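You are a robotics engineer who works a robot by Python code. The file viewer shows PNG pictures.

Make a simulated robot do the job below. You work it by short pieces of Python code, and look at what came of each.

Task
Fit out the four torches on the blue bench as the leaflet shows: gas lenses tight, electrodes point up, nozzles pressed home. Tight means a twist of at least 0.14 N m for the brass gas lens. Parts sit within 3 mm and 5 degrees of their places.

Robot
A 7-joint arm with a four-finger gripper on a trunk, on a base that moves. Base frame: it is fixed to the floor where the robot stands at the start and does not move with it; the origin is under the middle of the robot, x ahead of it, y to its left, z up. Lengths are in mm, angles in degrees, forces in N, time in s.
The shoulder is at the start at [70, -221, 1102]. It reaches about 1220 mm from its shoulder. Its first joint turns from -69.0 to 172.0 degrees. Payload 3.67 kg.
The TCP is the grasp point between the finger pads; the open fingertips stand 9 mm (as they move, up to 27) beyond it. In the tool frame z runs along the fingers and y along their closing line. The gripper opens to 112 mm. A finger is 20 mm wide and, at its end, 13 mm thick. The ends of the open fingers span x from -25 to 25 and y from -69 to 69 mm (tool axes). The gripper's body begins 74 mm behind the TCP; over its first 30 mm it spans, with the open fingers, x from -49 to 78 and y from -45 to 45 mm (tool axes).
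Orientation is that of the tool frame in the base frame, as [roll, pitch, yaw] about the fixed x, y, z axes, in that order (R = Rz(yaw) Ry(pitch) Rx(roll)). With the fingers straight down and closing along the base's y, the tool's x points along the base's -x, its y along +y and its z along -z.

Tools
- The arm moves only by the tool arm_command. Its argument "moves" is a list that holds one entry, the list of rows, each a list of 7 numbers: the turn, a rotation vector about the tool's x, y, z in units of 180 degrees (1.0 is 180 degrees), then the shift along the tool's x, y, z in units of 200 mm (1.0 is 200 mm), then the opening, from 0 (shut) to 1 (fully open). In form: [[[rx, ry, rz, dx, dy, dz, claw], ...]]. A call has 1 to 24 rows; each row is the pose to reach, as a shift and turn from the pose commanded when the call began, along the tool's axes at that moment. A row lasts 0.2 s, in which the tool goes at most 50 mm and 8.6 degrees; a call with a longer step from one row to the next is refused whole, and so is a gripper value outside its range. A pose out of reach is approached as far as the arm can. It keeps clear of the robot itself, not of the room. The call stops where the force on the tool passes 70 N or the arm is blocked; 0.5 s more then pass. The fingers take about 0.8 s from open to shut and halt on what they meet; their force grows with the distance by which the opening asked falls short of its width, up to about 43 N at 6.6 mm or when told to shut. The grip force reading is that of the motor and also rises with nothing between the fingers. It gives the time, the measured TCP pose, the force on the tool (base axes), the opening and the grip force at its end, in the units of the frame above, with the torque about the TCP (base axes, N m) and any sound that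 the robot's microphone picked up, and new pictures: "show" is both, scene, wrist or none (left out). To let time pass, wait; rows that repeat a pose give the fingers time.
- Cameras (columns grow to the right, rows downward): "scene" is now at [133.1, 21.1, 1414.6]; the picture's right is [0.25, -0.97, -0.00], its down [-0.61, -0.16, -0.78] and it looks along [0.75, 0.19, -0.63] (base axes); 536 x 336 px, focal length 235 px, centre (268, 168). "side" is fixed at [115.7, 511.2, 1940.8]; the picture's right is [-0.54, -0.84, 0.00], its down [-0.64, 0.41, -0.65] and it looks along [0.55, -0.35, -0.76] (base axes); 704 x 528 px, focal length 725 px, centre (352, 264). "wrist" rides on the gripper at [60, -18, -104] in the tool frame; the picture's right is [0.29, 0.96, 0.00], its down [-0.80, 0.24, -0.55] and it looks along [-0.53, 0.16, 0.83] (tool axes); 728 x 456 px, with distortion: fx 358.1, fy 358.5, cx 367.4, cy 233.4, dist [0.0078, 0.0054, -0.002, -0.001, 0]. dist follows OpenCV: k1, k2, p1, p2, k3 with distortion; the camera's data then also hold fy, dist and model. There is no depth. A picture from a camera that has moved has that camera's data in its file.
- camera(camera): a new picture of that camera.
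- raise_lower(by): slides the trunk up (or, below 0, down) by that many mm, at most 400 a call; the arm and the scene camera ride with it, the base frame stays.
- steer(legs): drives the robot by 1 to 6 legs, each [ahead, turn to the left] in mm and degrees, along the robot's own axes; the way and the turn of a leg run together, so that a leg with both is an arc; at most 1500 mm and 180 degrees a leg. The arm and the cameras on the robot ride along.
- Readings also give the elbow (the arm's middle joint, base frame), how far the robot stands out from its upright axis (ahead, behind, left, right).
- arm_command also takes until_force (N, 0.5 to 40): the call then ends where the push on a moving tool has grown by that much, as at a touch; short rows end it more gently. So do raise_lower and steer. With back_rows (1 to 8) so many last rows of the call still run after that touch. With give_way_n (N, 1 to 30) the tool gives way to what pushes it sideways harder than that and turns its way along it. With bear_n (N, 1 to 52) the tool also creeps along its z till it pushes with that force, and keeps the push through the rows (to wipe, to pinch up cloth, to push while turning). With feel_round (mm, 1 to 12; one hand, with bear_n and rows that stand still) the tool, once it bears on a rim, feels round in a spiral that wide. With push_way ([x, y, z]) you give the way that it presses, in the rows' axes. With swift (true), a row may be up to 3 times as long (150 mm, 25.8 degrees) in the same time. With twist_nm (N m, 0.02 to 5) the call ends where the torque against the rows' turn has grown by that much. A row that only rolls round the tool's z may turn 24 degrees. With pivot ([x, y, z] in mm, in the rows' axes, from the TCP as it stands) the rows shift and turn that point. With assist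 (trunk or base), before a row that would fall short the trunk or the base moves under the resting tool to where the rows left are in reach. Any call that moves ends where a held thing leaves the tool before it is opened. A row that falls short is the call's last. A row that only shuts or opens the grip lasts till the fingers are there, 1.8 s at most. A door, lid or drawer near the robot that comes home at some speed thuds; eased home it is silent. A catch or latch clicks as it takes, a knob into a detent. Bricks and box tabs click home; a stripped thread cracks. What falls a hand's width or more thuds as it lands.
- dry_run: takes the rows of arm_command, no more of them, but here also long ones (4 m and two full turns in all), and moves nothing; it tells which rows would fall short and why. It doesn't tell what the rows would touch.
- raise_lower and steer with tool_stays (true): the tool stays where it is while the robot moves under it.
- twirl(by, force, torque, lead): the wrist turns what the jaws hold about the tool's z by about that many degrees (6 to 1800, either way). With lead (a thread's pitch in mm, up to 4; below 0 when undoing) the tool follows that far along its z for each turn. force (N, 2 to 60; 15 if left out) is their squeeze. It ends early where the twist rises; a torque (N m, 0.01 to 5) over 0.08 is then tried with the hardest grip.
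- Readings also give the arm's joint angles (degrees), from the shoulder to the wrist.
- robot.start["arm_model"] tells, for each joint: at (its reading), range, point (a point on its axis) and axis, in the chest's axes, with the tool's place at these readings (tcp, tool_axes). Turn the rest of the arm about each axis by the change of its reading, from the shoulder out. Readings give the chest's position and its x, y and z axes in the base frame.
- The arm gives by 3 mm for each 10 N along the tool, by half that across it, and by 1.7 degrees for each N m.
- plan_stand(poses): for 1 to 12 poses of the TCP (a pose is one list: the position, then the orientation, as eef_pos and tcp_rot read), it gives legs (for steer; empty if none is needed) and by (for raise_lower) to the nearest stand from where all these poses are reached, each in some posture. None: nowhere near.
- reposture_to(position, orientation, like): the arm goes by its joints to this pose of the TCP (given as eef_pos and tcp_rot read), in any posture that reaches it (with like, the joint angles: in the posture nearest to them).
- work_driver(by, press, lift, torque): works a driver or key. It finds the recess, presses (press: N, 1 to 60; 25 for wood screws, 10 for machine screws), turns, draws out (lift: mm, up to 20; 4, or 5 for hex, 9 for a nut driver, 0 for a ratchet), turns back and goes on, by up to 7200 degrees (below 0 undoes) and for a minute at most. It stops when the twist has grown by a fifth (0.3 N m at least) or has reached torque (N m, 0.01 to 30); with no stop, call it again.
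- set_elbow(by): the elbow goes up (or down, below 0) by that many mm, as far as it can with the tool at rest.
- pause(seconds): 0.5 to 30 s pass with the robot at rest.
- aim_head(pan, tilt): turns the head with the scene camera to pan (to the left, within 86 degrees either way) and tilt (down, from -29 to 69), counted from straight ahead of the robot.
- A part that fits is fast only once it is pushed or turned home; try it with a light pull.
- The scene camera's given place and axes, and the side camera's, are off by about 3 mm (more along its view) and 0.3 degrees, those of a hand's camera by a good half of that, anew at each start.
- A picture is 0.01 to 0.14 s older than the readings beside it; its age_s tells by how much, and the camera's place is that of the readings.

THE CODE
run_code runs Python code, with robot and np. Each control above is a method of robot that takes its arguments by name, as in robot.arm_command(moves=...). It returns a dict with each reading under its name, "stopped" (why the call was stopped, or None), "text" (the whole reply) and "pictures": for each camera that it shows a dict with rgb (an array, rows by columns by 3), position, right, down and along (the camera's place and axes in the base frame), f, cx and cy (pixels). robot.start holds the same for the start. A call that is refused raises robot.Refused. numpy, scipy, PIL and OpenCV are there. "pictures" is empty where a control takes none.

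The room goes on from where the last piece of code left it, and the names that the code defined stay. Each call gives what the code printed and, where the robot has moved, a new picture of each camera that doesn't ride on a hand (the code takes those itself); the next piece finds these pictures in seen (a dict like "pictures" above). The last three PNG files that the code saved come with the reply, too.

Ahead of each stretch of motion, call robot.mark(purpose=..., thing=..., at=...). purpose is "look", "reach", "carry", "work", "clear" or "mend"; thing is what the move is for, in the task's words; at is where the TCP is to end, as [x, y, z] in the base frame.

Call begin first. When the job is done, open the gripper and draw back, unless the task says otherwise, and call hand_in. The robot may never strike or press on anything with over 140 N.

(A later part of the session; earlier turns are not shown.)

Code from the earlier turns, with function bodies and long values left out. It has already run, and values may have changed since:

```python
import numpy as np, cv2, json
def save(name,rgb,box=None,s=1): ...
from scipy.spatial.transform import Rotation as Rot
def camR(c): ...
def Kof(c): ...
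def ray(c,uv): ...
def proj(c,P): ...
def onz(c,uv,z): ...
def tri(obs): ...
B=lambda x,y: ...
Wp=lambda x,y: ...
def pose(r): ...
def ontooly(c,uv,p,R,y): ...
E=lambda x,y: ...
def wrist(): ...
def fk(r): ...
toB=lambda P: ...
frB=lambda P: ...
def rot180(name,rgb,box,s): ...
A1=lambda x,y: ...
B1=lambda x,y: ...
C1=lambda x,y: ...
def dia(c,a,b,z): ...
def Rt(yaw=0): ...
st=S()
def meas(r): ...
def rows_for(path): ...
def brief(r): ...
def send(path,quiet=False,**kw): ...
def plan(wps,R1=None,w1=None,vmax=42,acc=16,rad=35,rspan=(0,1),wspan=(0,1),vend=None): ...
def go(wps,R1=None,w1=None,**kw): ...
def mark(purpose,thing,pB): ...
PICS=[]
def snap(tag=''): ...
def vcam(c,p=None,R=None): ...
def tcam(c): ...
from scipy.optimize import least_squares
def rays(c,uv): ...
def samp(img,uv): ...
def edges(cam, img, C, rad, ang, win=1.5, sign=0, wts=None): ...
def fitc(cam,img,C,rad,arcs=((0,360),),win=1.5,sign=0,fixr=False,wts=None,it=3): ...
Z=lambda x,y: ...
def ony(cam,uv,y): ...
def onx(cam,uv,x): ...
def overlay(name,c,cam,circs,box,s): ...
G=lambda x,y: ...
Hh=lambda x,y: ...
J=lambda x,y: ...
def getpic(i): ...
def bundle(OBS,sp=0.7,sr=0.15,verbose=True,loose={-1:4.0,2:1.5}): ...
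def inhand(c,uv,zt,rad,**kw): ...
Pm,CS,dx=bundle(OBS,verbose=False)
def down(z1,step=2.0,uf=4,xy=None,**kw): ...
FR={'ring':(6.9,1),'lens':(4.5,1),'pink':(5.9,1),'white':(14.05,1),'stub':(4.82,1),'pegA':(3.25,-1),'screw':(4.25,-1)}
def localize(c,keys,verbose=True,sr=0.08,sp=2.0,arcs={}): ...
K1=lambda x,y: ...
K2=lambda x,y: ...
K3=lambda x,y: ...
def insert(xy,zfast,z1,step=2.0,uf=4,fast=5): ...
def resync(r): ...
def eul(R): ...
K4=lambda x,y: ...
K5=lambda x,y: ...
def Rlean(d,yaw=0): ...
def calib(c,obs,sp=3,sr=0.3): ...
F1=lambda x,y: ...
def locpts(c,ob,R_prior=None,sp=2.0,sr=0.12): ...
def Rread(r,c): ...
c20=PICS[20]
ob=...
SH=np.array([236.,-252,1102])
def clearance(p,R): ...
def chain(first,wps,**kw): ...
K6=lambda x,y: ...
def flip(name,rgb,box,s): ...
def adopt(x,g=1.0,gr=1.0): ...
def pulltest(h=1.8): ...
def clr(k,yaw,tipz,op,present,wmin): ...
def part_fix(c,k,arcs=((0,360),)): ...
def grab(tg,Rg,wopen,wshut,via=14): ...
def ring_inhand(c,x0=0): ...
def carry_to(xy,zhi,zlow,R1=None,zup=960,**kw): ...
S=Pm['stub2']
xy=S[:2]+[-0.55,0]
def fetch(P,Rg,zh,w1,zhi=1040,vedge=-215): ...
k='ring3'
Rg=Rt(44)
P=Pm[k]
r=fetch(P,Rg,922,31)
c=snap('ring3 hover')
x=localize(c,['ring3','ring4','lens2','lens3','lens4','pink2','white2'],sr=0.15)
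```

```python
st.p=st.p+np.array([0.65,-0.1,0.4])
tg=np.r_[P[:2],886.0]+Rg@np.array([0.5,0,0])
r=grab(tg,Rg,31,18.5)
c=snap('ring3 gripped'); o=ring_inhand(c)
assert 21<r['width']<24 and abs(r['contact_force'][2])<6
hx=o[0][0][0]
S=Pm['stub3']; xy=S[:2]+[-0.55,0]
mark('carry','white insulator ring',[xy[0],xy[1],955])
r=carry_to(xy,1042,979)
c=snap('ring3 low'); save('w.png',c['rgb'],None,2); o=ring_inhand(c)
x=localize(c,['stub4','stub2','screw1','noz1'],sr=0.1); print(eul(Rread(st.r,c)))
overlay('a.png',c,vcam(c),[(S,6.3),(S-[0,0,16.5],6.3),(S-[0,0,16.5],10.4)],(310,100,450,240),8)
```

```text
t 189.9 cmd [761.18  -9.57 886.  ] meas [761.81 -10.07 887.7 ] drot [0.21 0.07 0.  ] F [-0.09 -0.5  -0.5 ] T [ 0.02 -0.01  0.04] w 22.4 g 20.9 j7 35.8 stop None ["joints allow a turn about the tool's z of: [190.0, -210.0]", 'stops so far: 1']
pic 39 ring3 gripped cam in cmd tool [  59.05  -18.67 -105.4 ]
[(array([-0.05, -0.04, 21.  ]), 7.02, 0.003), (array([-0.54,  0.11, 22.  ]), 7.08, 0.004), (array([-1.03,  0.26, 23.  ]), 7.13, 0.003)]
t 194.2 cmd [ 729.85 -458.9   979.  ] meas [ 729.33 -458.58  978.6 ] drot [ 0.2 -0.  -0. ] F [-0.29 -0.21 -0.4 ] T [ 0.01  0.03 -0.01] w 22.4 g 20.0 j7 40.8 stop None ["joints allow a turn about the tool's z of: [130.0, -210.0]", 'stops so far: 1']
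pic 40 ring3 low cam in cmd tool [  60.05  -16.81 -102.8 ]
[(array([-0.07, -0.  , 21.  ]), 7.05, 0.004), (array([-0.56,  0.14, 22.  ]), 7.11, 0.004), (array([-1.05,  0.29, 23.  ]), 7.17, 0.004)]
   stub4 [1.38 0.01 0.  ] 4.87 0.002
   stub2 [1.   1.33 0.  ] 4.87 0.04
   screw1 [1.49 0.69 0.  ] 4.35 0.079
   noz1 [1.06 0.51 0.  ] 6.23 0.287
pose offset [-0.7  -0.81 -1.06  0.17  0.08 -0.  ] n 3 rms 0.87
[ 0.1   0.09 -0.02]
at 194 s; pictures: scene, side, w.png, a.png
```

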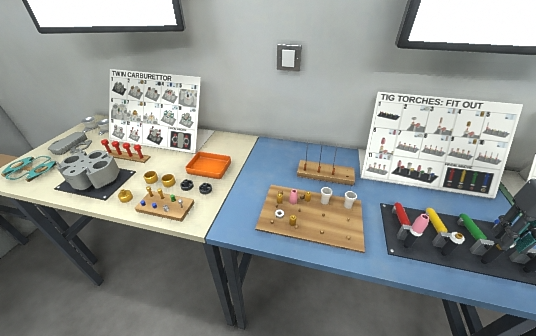

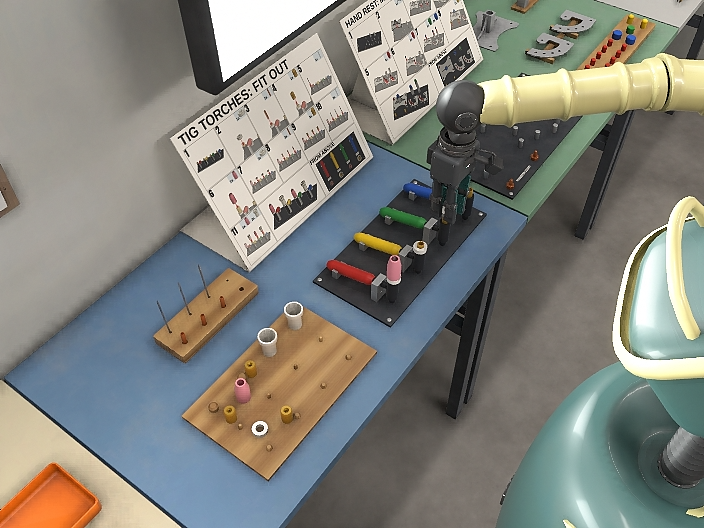

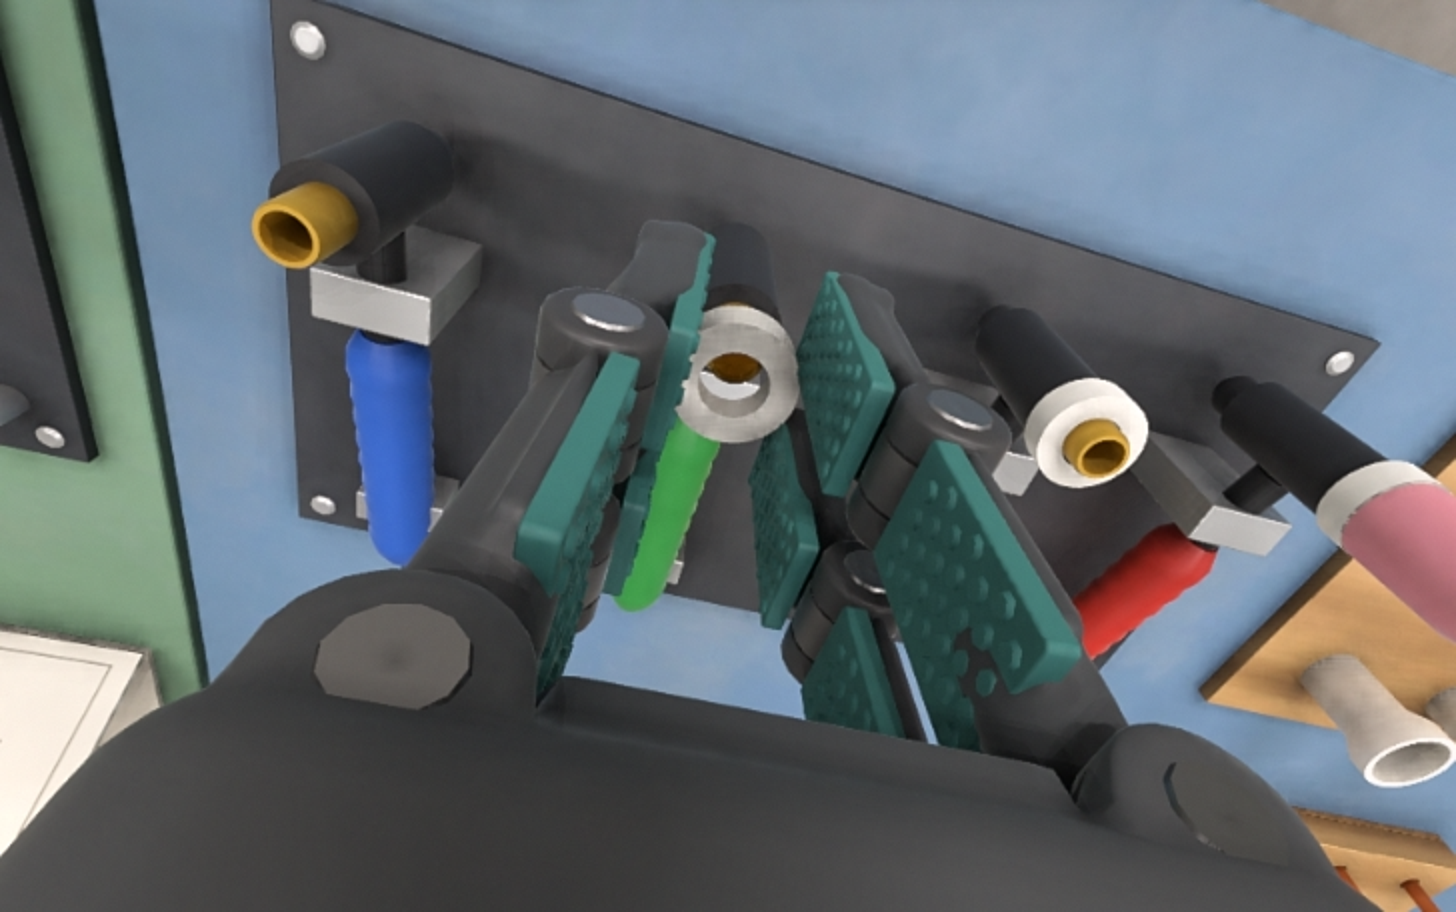

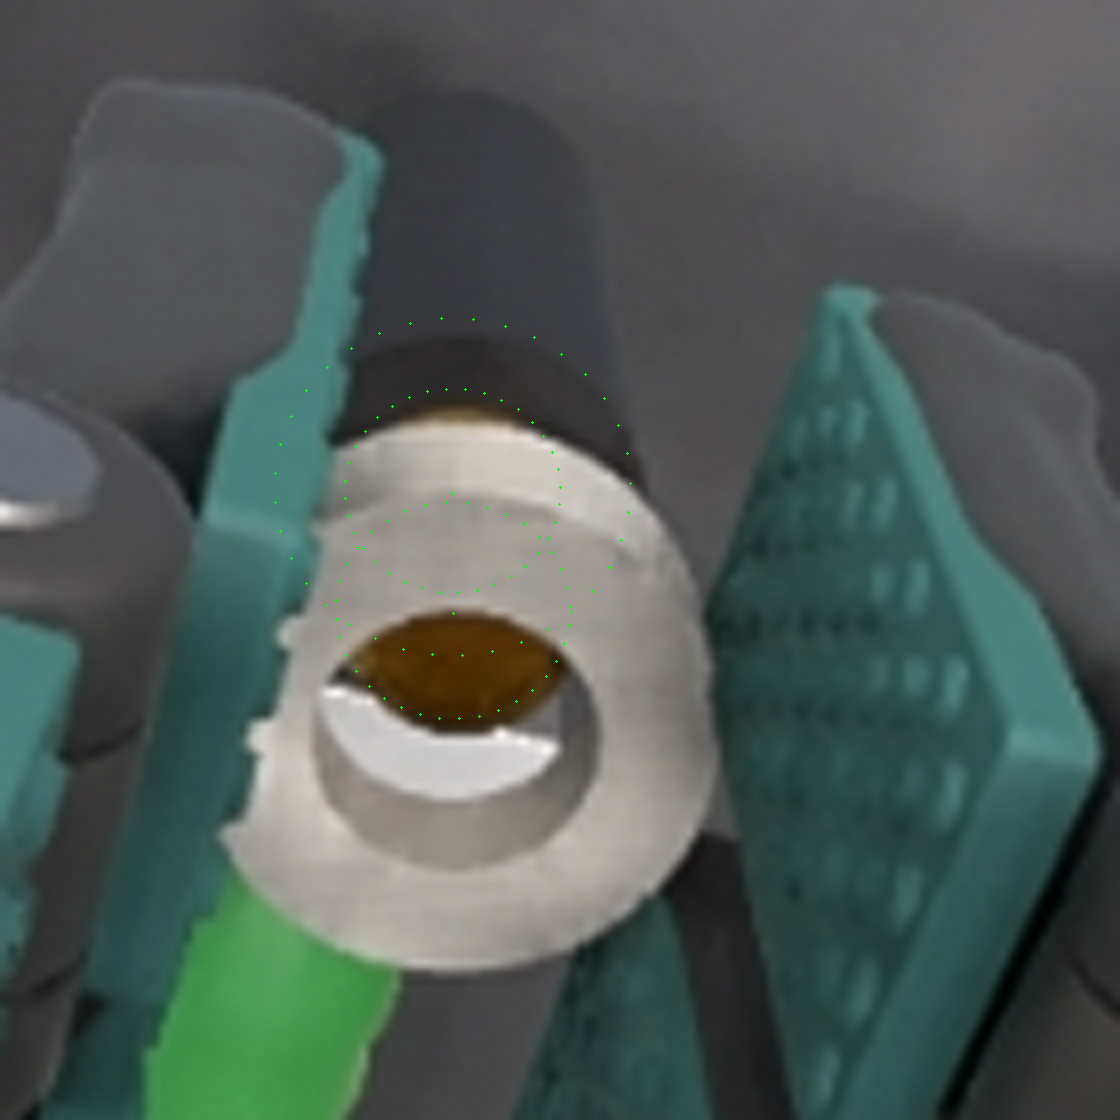

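```python
st.p=st.p+np.array([-0.65,-0.55,-0.9]); xy=S[:2]+[-0.4,0]
r=insert(xy,1100,952.5,step=2,uf=4)
c=snap('ring3 seated'); save('a.png',c['rgb'],(300,100,460,250),7)
x=localize(c,['stub2','stub3','stub4'],sr=0.1)
```

```text
t 197.4 cmd [ 730.  -458.9  955.8] meas [ 730.68 -460.07  955.8 ] drot [ 0.2 -0.  -0. ] F [0.78 0.34 1.2 ] T [-0.03 -0.03 -0.02] w 22.4 g 20.8 j7 41.1 stop stopped in row 13: the force on the tool changed by as much as was asked; the commanded pose now lies on the row's line, as far along as the tool got ["joints allow a turn about the tool's z of: [130.0, -210.0]", 'stops so far: 1', "stopped in row 13: the force on the tool changed by as much as was asked; the commanded pose now lies on the row's line, as far along as the tool got"]
pic 41 ring3 seated cam in cmd tool [  59.82  -17.49 -105.1 ]
   stub2 [-0.31 -0.74  0.  ] 4.8 0.009
   stub3 [-0.09 -0.21  0.  ] 4.81 0.013
   stub4 [ 0.1  -0.08  0.  ] 4.84 0.004
pose offset [-0.1   0.16  0.38  0.11  0.   -0.06] n 3 rms 0.4
at 197 s; pictures: scene, side, a.png
```

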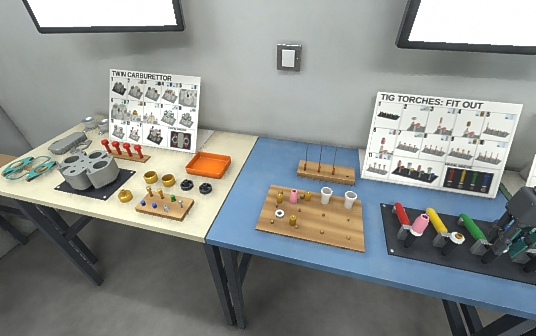

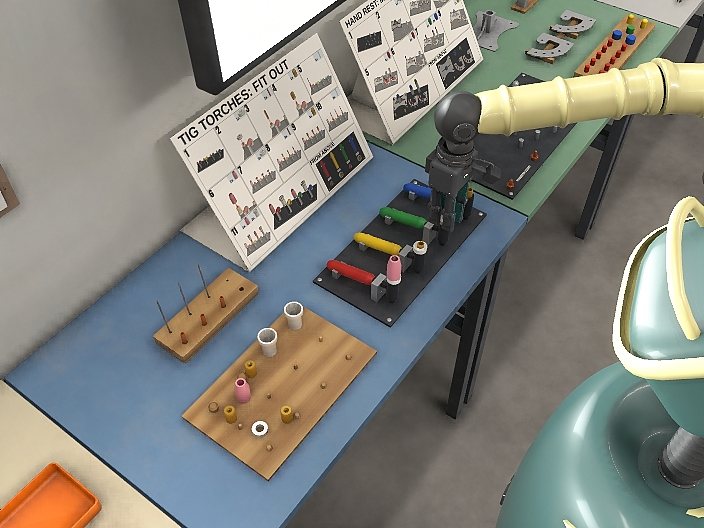

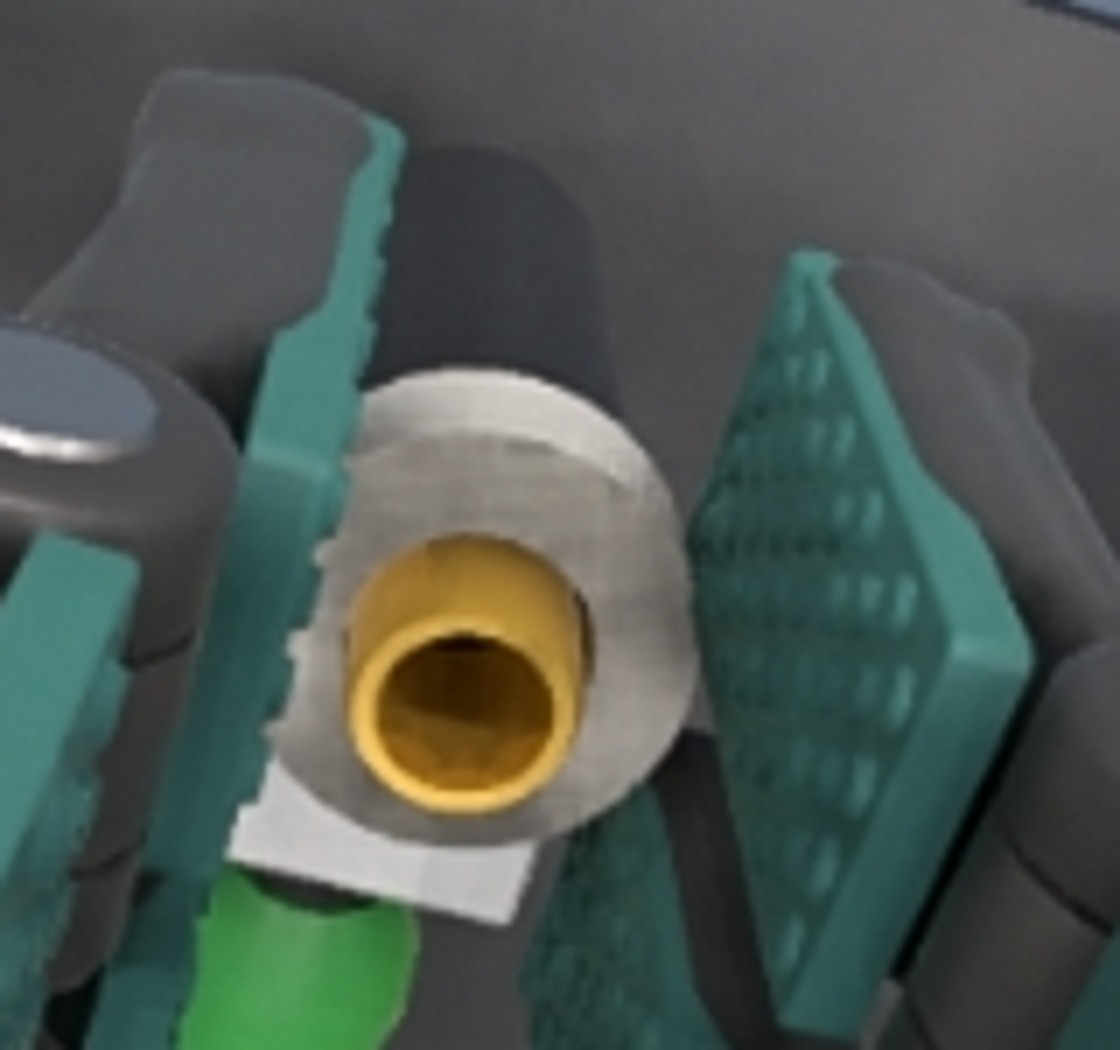

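```python
st.p=st.p+np.array([-0.1,0.15,0.1])
c40=PICS[40]; cam=vcam(c40,c40['cp']+[-0.7,-0.81,-1.06],Rot.from_rotvec([0.17,0.08,0],degrees=True).as_matrix()@c40['cR'])
for k,q in [('screw3',(307,40)),('screw4',(322,505))]:
    o=fitc(cam,c40['rgb'],onz(cam,Wp(*q),855),4.3,sign=-1); Pm[k]=o[0]; print(k,o[:3])
mark('clear','white insulator ring',[st.p[0],st.p[1],1035])
send([(st.p.copy(),st.R,33)],quiet=True)
k='ring4'; Rg=Rt(-25); P=Pm[k]; T=np.r_[P[:2],886.0]+Rg@np.array([13.,0,0])
mark('reach','white insulator ring',T)
r=fetch(T,Rg,922,34)
c=snap('ring4 hover'); save('w.png',c['rgb'],None,2)
x=localize(c,['ring4','pegA4','lens2','lens3','lens4','pink2','white2'],sr=0.15); print(eul(Rread(st.r,c)),r['joint angles'])
```

```text
screw3 (array([ 712.14, -583.83,  855.  ]), 3.79, 0.169)
screw4 (array([ 875.65, -583.41,  855.  ]), 4.44, 0.08)
t 202.3 cmd [742.    74.51 922.  ] meas [742.45  74.67 924.4 ] drot [0.13 0.05 0.1 ] F [ 0.38 -0.68  0.1 ] T [0.02 0.02 0.01] w 33.4 g 0.0 j7 104.3 stop None ["joints allow a turn about the tool's z of: [100.0, -290.0]", 'stops so far: 1']
pic 42 ring4 hover cam in cmd tool [  60.27  -16.62 -107.2 ]
   ring4 [-1.35 -1.1   0.  ] 6.89 0.007
   pegA4 [-0.73 -1.36  0.  ] 3.29 0.006
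   lens2 [-0.26  0.67  0.  ] 5.61 0.351
   lens3 [0.28 0.33 0.  ] 5.09 0.203
   lens4 [-0.82 -0.75  0.  ] 4.14 0.315
   pink2 [-3.   -0.41  0.  ] 5.87 0.039
   white2 [0.25 1.01 0.  ] 14.15 0.301
pose offset [ 0.08  1.37  2.63  0.   -0.    0.01] n 3 rms 0.45
[  0.08   0.08 -24.98] [131.3, 8.6, 51.8, 114.3, -56.3, -51.4, 104.3]
at 202 s; pictures: scene, side, w.png
```

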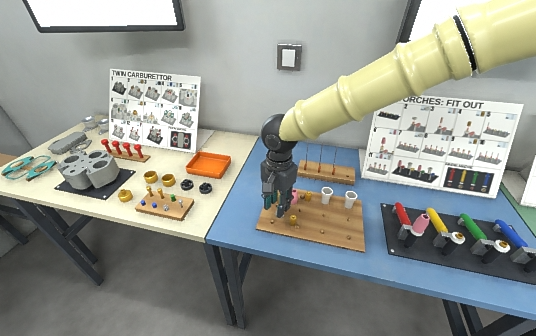

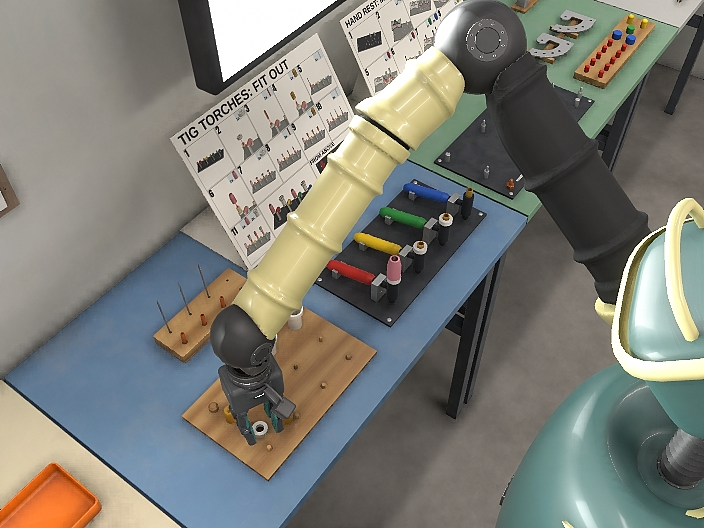

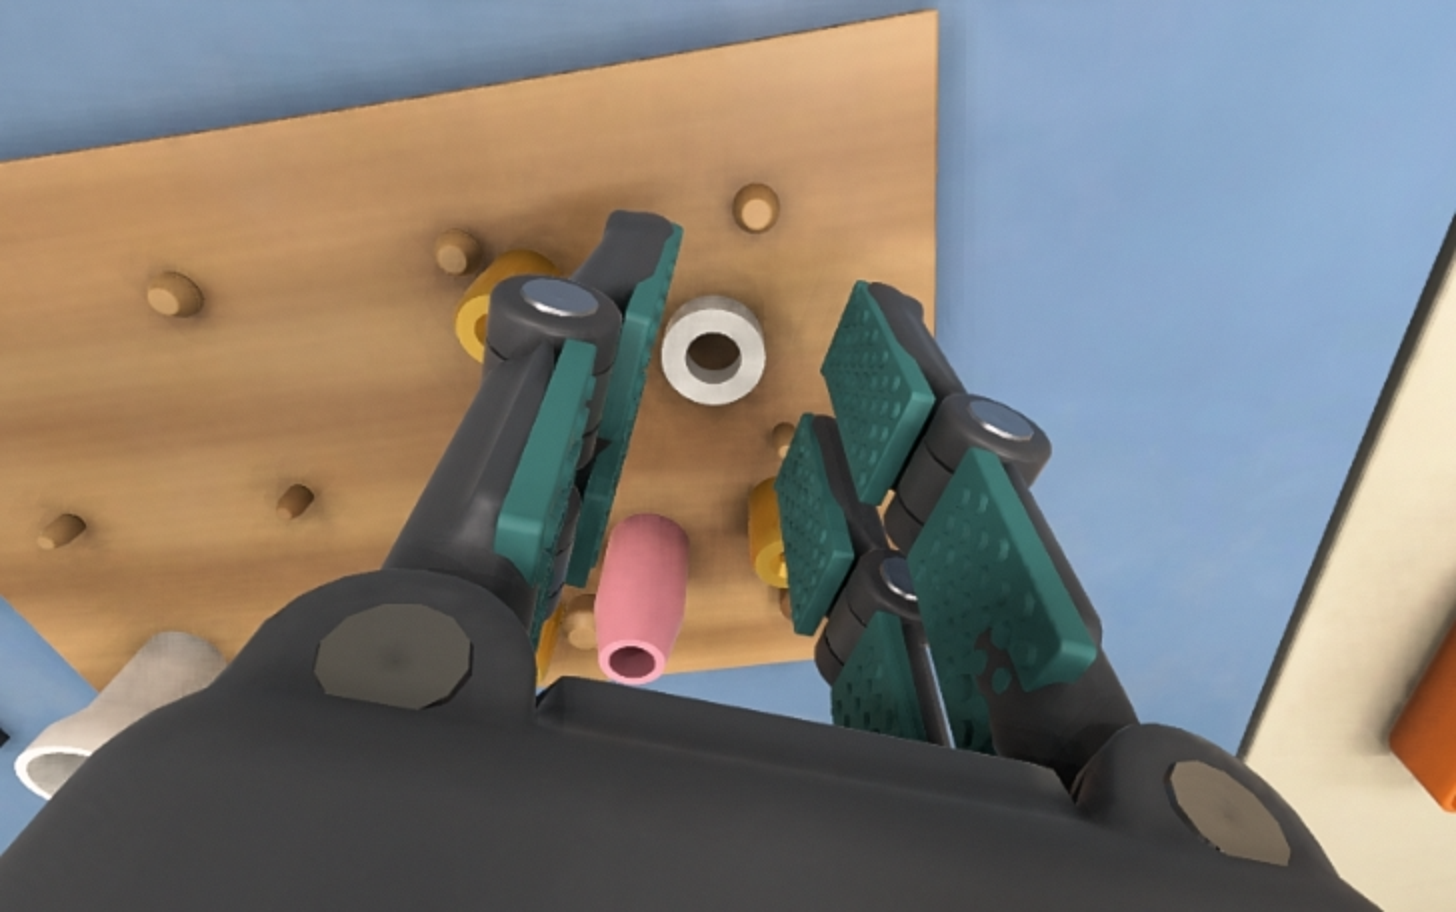

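```python
st.p=st.p+np.array([0.1,1.0,2.3]); st.R=Rot.from_rotvec([0.15,0,0.03],degrees=True).as_matrix()@st.R
r=grab(T,Rg,34,20)
c=snap('ring4 gripped'); o=ring_inhand(c,-13); save('a.png',c['rgb'],(290,120,440,280),7)
Pm['pegA3']=0.5*(Pm['pegA2']+Pm['pegA4'])
x=localize(c,['pegA4','pegA3','pegA2','pink2'],sr=0.15)
```

```text
t 204.1 cmd [742.    74.51 886.  ] meas [743.39  74.62 885.4 ] drot [0.27 0.1  0.1 ] F [-0.52 -1.62 -1.  ] T [-0.02  0.01 -0.01] w 25.1 g 24.9 j7 106.2 stop None ["joints allow a turn about the tool's z of: [100.0, -290.0]", 'stops so far: 1']
pic 43 ring4 gripped cam in cmd tool [  58.54  -15.51 -105.4 ]
[(array([-11.5 ,  -0.12,  21.  ]), 6.98, 0.071), (array([-12.09,   0.03,  22.  ]), 7.03, 0.015), (array([-12.67,   0.17,  23.  ]), 7.09, 0.042)]
   pegA4 [-1.44 -0.01  0.  ] 3.35 0.01
   pegA3 [-1.49 -0.1   0.  ] 3.27 0.082
   pegA2 [-1.46 -0.25  0.  ] 3.33 0.083
   pink2 [-0.21  0.5   0.  ] 6.57 0.352
pose offset [ 1.51  0.01 -0.18  0.01 -0.    0.01] n 3 rms 0.25
at 204 s; pictures: scene, side, a.png
```

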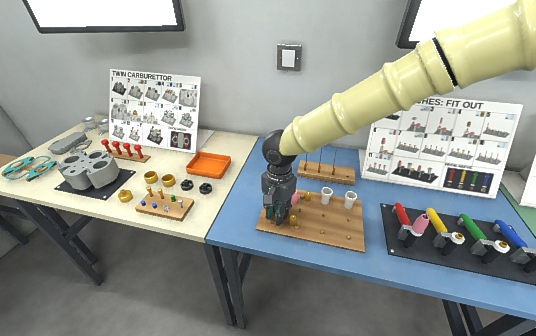

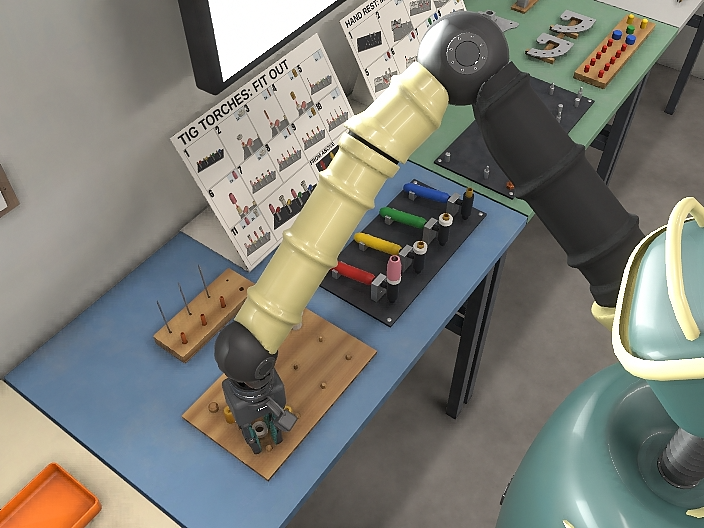

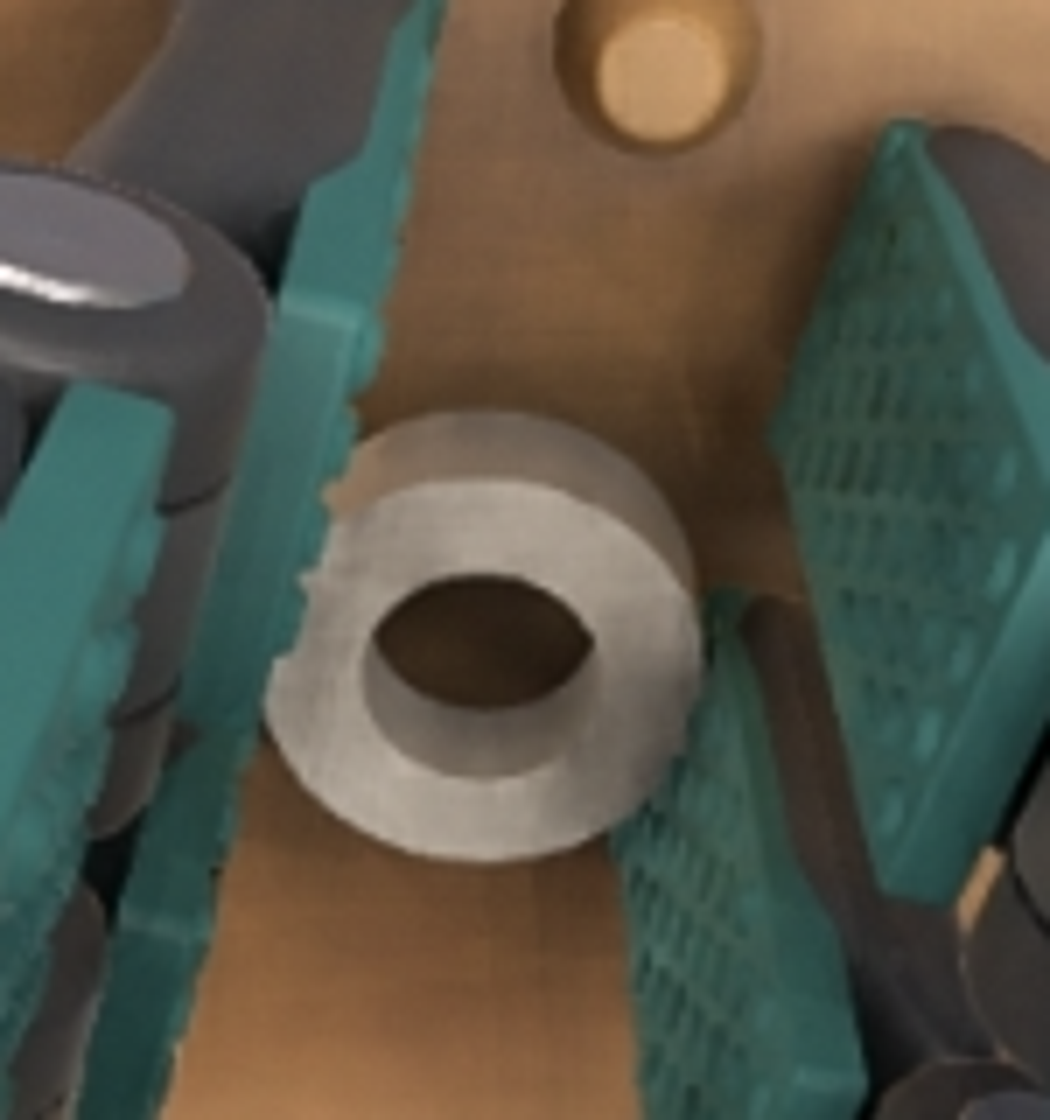

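```python
st.p=st.p+np.array([1.0,0,-0.1])
S=Pm['stub4']; xy=S[:2]+[-11.6,0]
mark('carry','white insulator ring',[xy[0],xy[1],955])
r=carry_to(xy,1042,979,zup=945,vmax=46)
c=snap('ring4 low'); save('w.png',c['rgb'],None,2); o=ring_inhand(c,-11.6)
x=localize(c,['stub3','stub2','screw3','screw4'],sr=0.1); print(eul(Rread(st.r,c)))
overlay('a.png',c,vcam(c,c['cp']+x[:3],Rot.from_rotvec(x[3:],degrees=True).as_matrix()@c['cR']),[(S,6.3),(S-[0,0,16.5],6.3),(S-[0,0,16.5],10.4)],(300,110,440,250),8)
```

```text
t 208.7 cmd [ 719.1 -549.   979. ] meas [ 717.78 -551.38  978.3 ] drot [ 0.   0.1 -0.2] F [ 0.94  0.49 -0.5 ] T [-0.03 -0.01  0.  ] w 25.1 g 24.8 j7 31.6 stop None ["joints allow a turn about the tool's z of: [140.0, -200.0]", 'stops so far: 1']
pic 44 ring4 low cam in cmd tool [  60.19  -17.84 -103.8 ]
[(array([-11.64,  -0.06,  21.  ]), 7.04, 0.074), (array([-12.22,   0.09,  22.  ]), 7.09, 0.066), (array([-12.81,   0.24,  23.  ]), 7.15, 0.079)]
   stub3 [1.09 2.12 0.  ] 4.83 0.041
   stub2 [1.38 0.41 0.  ] 5.26 0.395
   screw3 [1.25 0.65 0.  ] 3.78 0.16
   screw4 [0.46 0.24 0.  ] 4.12 0.179
pose offset [-0.45 -1.17 -1.19 -0.01  0.    0.  ] n 1 rms 0.31
[-0.02  0.14 -0.13]
at 209 s; pictures: scene, side, w.png, a.png
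```

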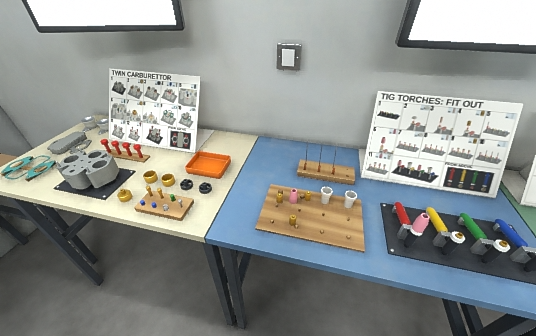

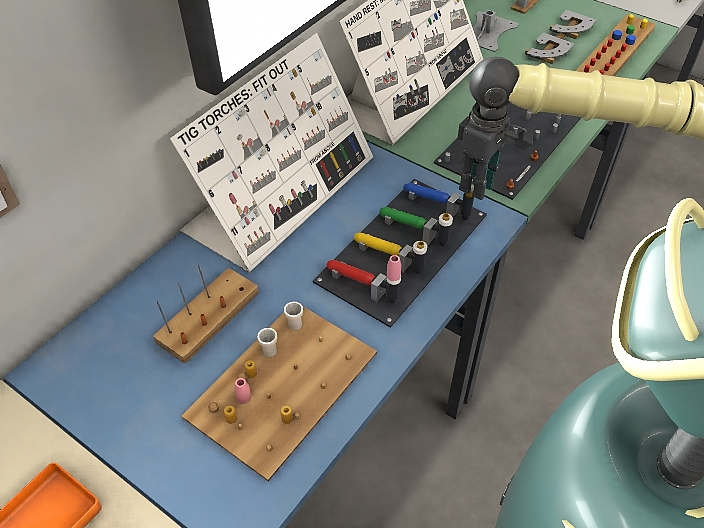

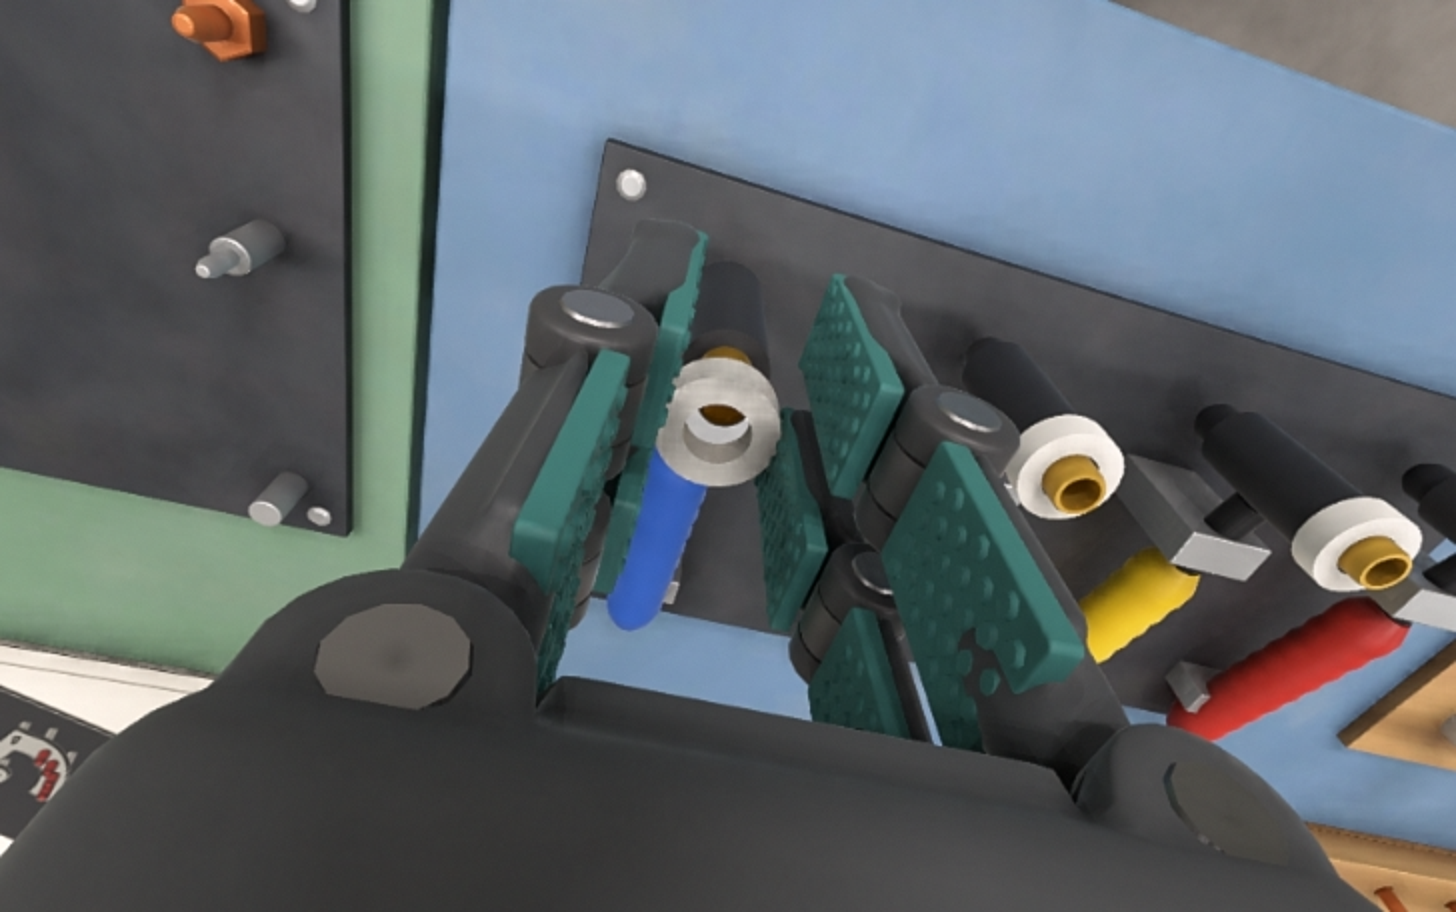

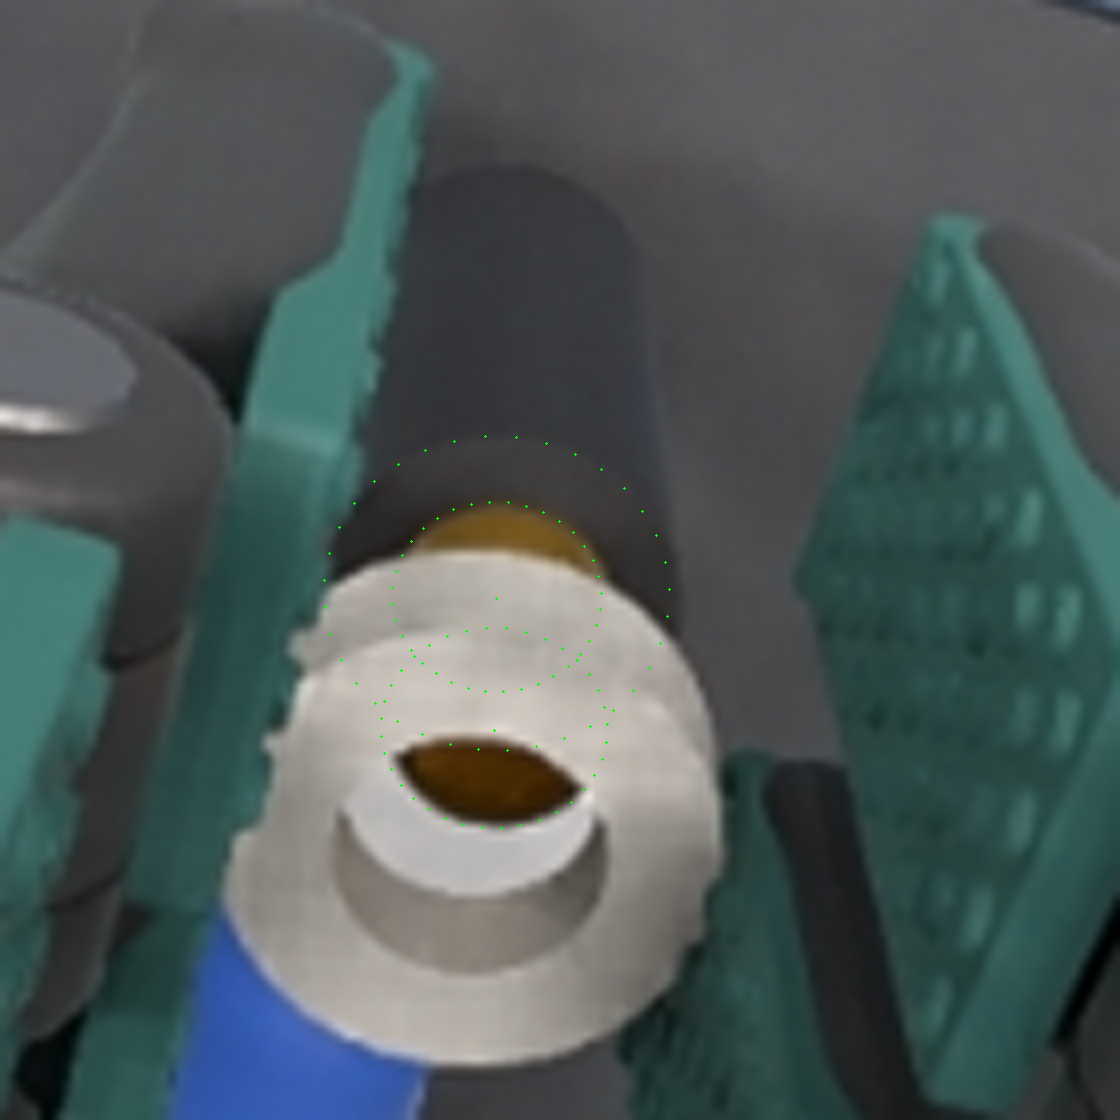

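```python
def localize(c,keys,verbose=True,sr=0.1,sp=2.0,arcs={},x0=None,extra=[]):
    x=np.zeros(6) if x0 is None else np.array(x0,float)
    mk=lambda x:vcam(c,c['cp']+x[:3],Rot.from_rotvec(x[3:],degrees=True).as_matrix()@c['cR'])
    for it in range(3):
        cam=mk(x); ob=list(extra); info=[]
        for k in keys:
            rad,sg=FR[k.rstrip('0123456789')]; q0=proj(cam,Pm[k])
            if not(8<q0[0]<720 and 8<q0[1]<448): continue
            C,rr,e,_=fitc(cam,c['rgb'],Pm[k],rad,sign=sg,win=2.2 if it==0 else 1.3,arcs=arcs.get(k,((0,360),)))
            ok=(abs(rr-rad)<0.35 and e<0.13) or ('screw' in k and abs(rr-4.1)<0.5 and e<0.19)
            if ok: ob.append((k,proj(cam,C)))
            info.append((k,(C-Pm[k])[:2].round(2).tolist(),rr,e,ok))
        if not ob: print('no features',info); return x
        f=lambda x:np.r_[np.concatenate([(proj(mk(x),Pm[k])-np.array(q))/(0.5 if 'screw' in k else 0.25) for k,q in ob]),x[:3]/sp,x[3:]/sr]
        s=least_squares(f,x,loss='soft_l1'); x=s.x
    c['ob']=ob; c['fit']=mk(x)
    if verbose: print(info)
    print('pose offset',x,'n',len(ob),'rms',np.sqrt(np.mean(s.fun**2)).round(2))
    return x
x=localize(c,['stub3','stub2','screw3','screw4'])
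overlay('a.png',c,c['fit'],[(S,6.3),(S-[0,0,16.5],6.3),(S-[0,0,16.5],10.4)],(300,110,440,250),8)
```

```text
[('stub3', [0.04, 0.05], 4.8, 0.013, True), ('stub2', [-0.07, -0.06], 4.8, 0.004, True), ('screw3', [0.11, 0.07], 3.76, 0.172, True), ('screw4', [0.84, 1.37], 4.49, 0.322, False)]
pose offset [-0.72 -1.4  -0.93  0.04  0.02 -0.09] n 3 rms 0.44
at 209 s; pictures: a.png
```

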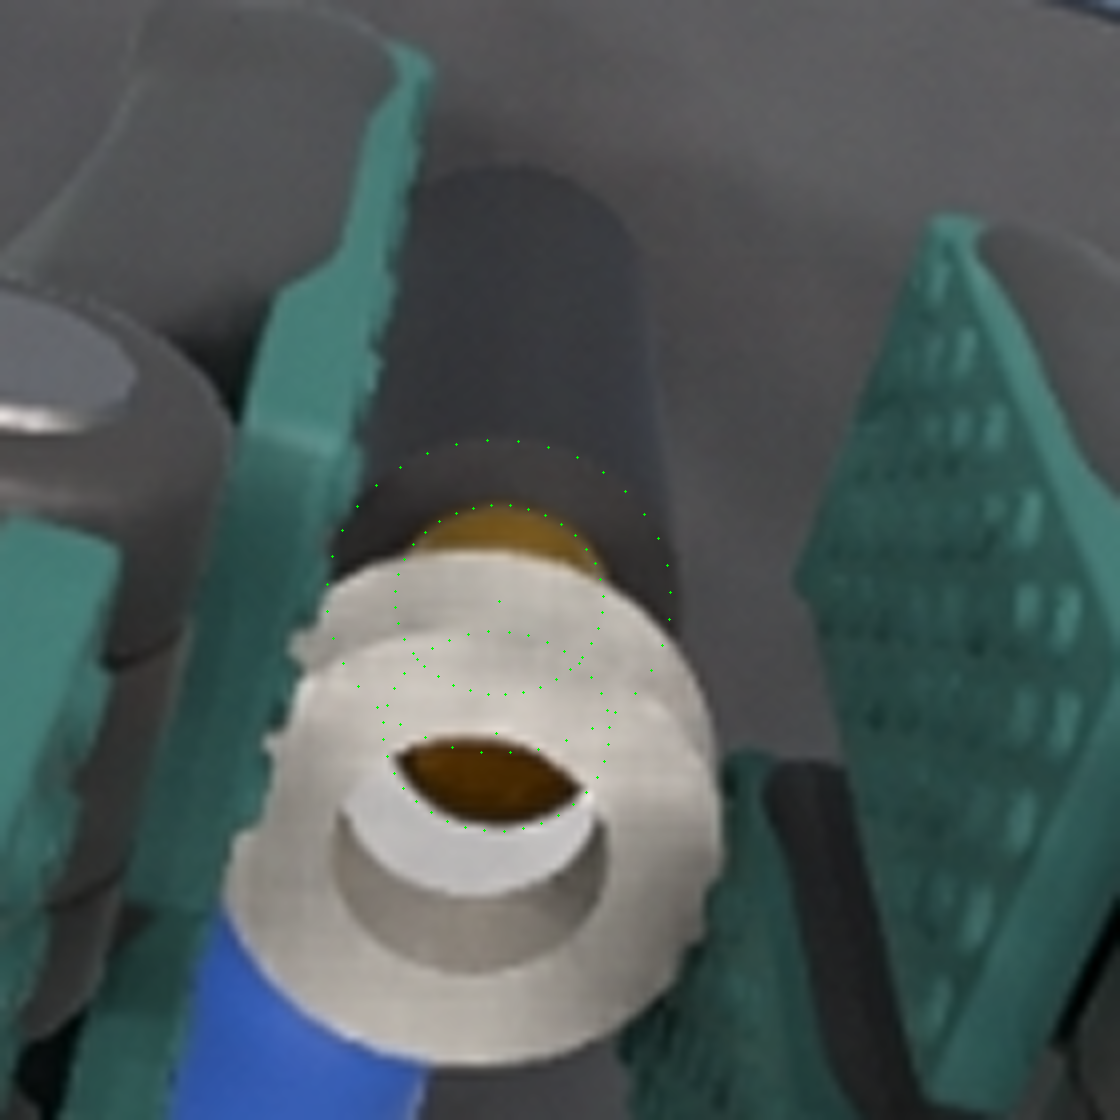

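```python
st.p=st.p+np.array([-0.6,-1.15,-0.8])
r=insert(xy,1100,952.5,step=2,uf=4)
c=snap('ring4 seated'); save('a.png',c['rgb'],(290,120,450,270),7)
x=localize(c,['stub2','stub3','stub4','screw3'])
```

```text
t 212.0 cmd [ 719.1 -549.   956.2] meas [ 718.99 -549.38  956.2 ] drot [ 0.  -0.  -0.2] F [-0.15 -1.23  1.2 ] T [ 0.01 -0.03  0.01] w 25.1 g 25.0 j7 31.8 stop stopped in row 13: the force on the tool changed by as much as was asked; the commanded pose now lies on the row's line, as far along as the tool got ["joints allow a turn about the tool's z of: [140.0, -200.0]", 'stops so far: 1', "stopped in row 13: the force on the tool changed by as much as was asked; the commanded pose now lies on the row's line, as far along as the tool got"]
pic 45 ring4 seated cam in cmd tool [  60.53  -17.06 -104.9 ]
[('stub3', [-0.04, -0.0], 4.83, 0.006, True), ('stub4', [-0.0, 0.0], 4.83, 0.005, True), ('screw3', [0.48, -0.21], 4.37, 0.007, True)]
pose offset [-0.4  -0.19 -0.27  0.05  0.06 -0.11] n 3 rms 0.68
at 212 s; pictures: scene, side, a.png
```

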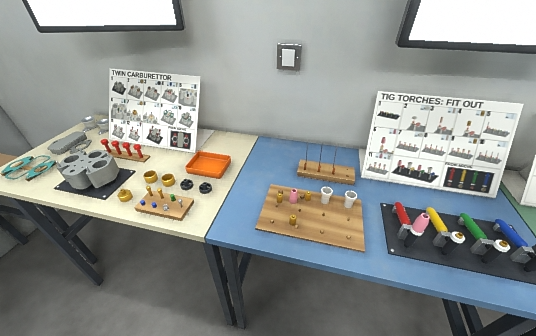

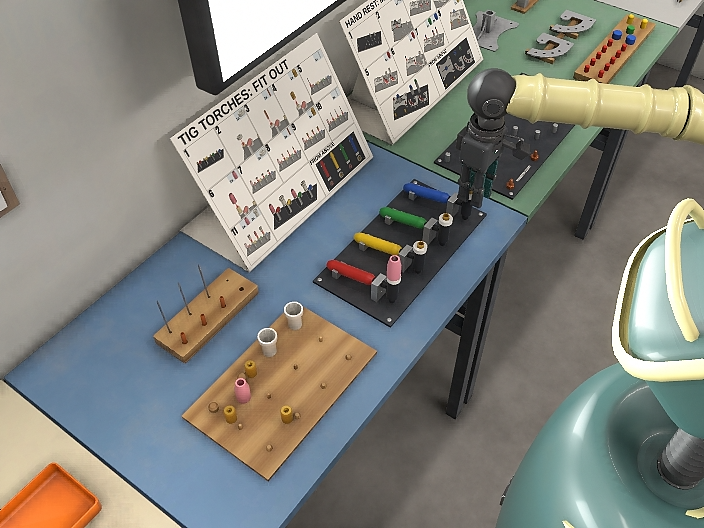

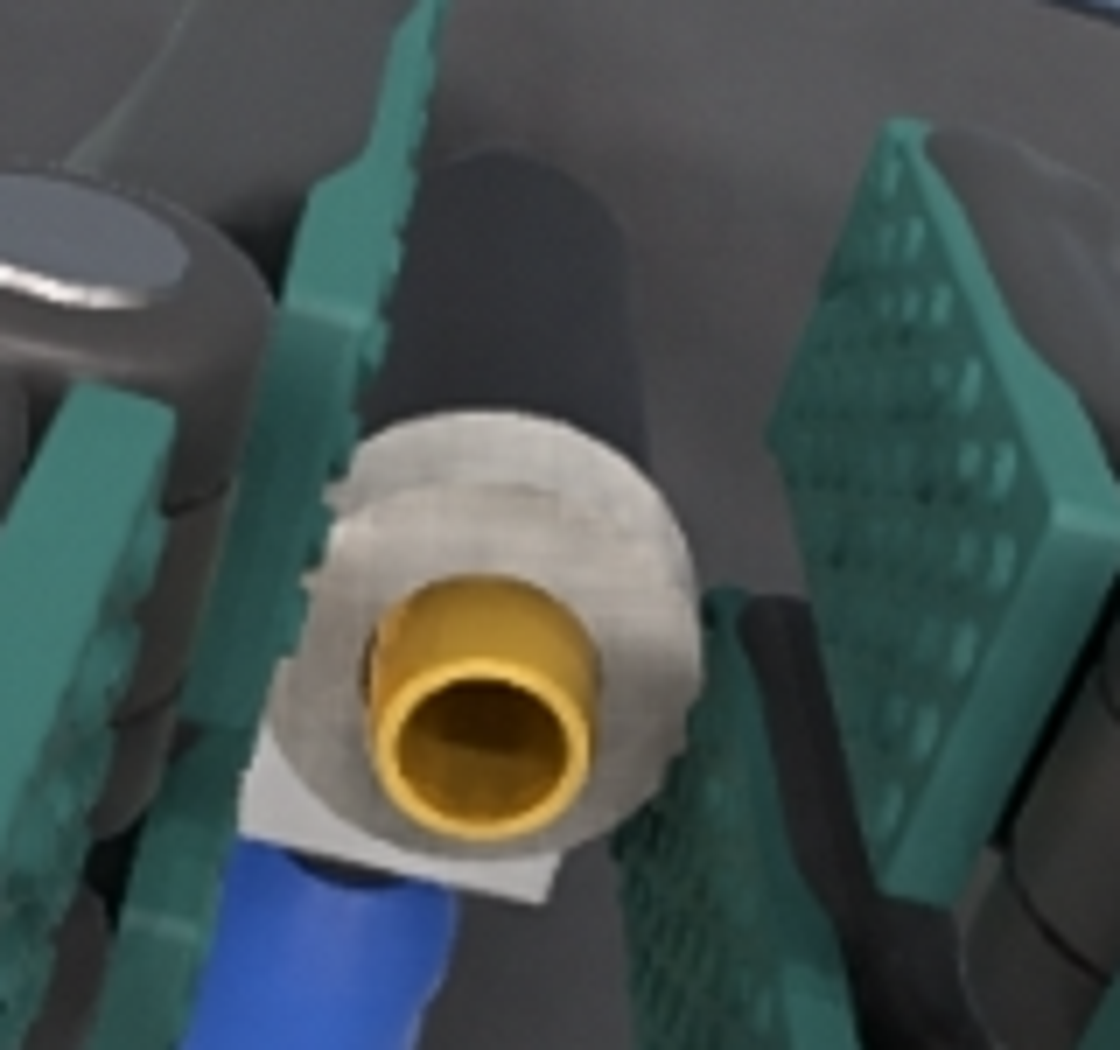

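```python
st.p=st.p+np.array([-0.3,-0.1,-0.5]); st.R=Rot.from_rotvec([0,0.05,-0.12],degrees=True).as_matrix()@st.R
def clearance(p,R):
    Wr=p-221.5*R[:,2]; d=Wr-SH; L=np.linalg.norm(d); e=d/L
    a=(521**2-481**2+L*L)/(2*L); h=np.sqrt(max(521**2-a*a,0)); n=np.array([0,0,1.])-e*e[2]; n/=np.linalg.norm(n); sdv=np.cross(e,n)
    lo=np.array([986,-1000,1277.]);hi=np.array([1060,-159,1800.]); out=[]
    for sw in (0,0.3,0.6,0.9,1.2):
        El=SH+a*e+h*(n*np.cos(sw)+sdv*np.sin(sw)); Q=Wr+np.linspace(0,1,60)[:,None]*(El-Wr)
        out.append(np.min(np.linalg.norm(Q-np.clip(Q,lo,hi),axis=1)))
    return min(out),None
_send=send
def send(path,quiet=False,**kw):
    m=min(clearance(p,R)[0] for p,R,w in path); assert m>68,m
    return _send(path,quiet,**kw)
o=fitc(vcam(c20,*locpts(c20,ob)),c20['rgb'],[970.7,-128,870.7],4.9,sign=1); print(o[:3]); Pm['colh1']=o[0]; FR['colh']=(o[1],1)
for j in (2,3,4): Pm['colh%d'%j]=np.r_[Pm['col%d'%j][:2]+(o[0][:2]-Pm['col1'][:2]),870.7]
FR['eh']=(2.5,1)
mark('clear','white insulator ring',[st.p[0],st.p[1],995])
send([(st.p.copy(),st.R,35)],quiet=True)
P=Pm['col2']; T=np.array([P[0]-15,P[1],909.5])
mark('reach','copper collet',T)
r=go([[st.p[0],st.p[1],1000],[T[0]-15,T[1]-15,990],[T[0],T[1],950],T],R1=Rt(0),w1=25,rad=24,acc=13,wspan=(0.2,0.7))
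c=snap('collet2 pre'); save('w.png',c['rgb'],None,2)
x=localize(c,['col2','col3','col4','colh1','eh1']); print(r['joint angles'],eul(Rread(r,c)))
```

```text
offset [-0.38  1.41  0.57  0.08 -0.02 -0.08] rms 0.57
(array([ 970.28, -128.01,  870.7 ]), 4.69, 0.077)
t 216.7 cmd [955.36 -78.29 909.5 ] meas [954.5  -76.87 909.9 ] drot [-0.1 -0.1  0.1] F [ 0.06 -0.13  0.2 ] T [-0.01 -0.02 -0.03] w 24.9 g 0.1 j7 55.2 stop None ["joints allow a turn about the tool's z of: [160.0, -230.0]", 'stops so far: 1']
pic 46 collet2 pre cam in cmd tool [  59.53  -16.27 -105.4 ]
[('col2', [0.17, -0.01], 2.54, 0.004, True), ('col3', [0.49, 0.09], 2.31, 0.305, False), ('col4', [0.01, 0.0], 2.52, 0.005, True), ('colh1', [-0.28, 0.05], 4.65, 0.078, True), ('eh1', [-0.12, -0.6], 2.62, 0.232, False)]
pose offset [-0.88  1.41  0.68 -0.07 -0.04  0.12] n 3 rms 0.93
[119.3, 22.0, 51.1, 93.2, -61.6, -64.6, 55.2] [-0.16 -0.01  0.08]
at 217 s; pictures: scene, side, w.png
```

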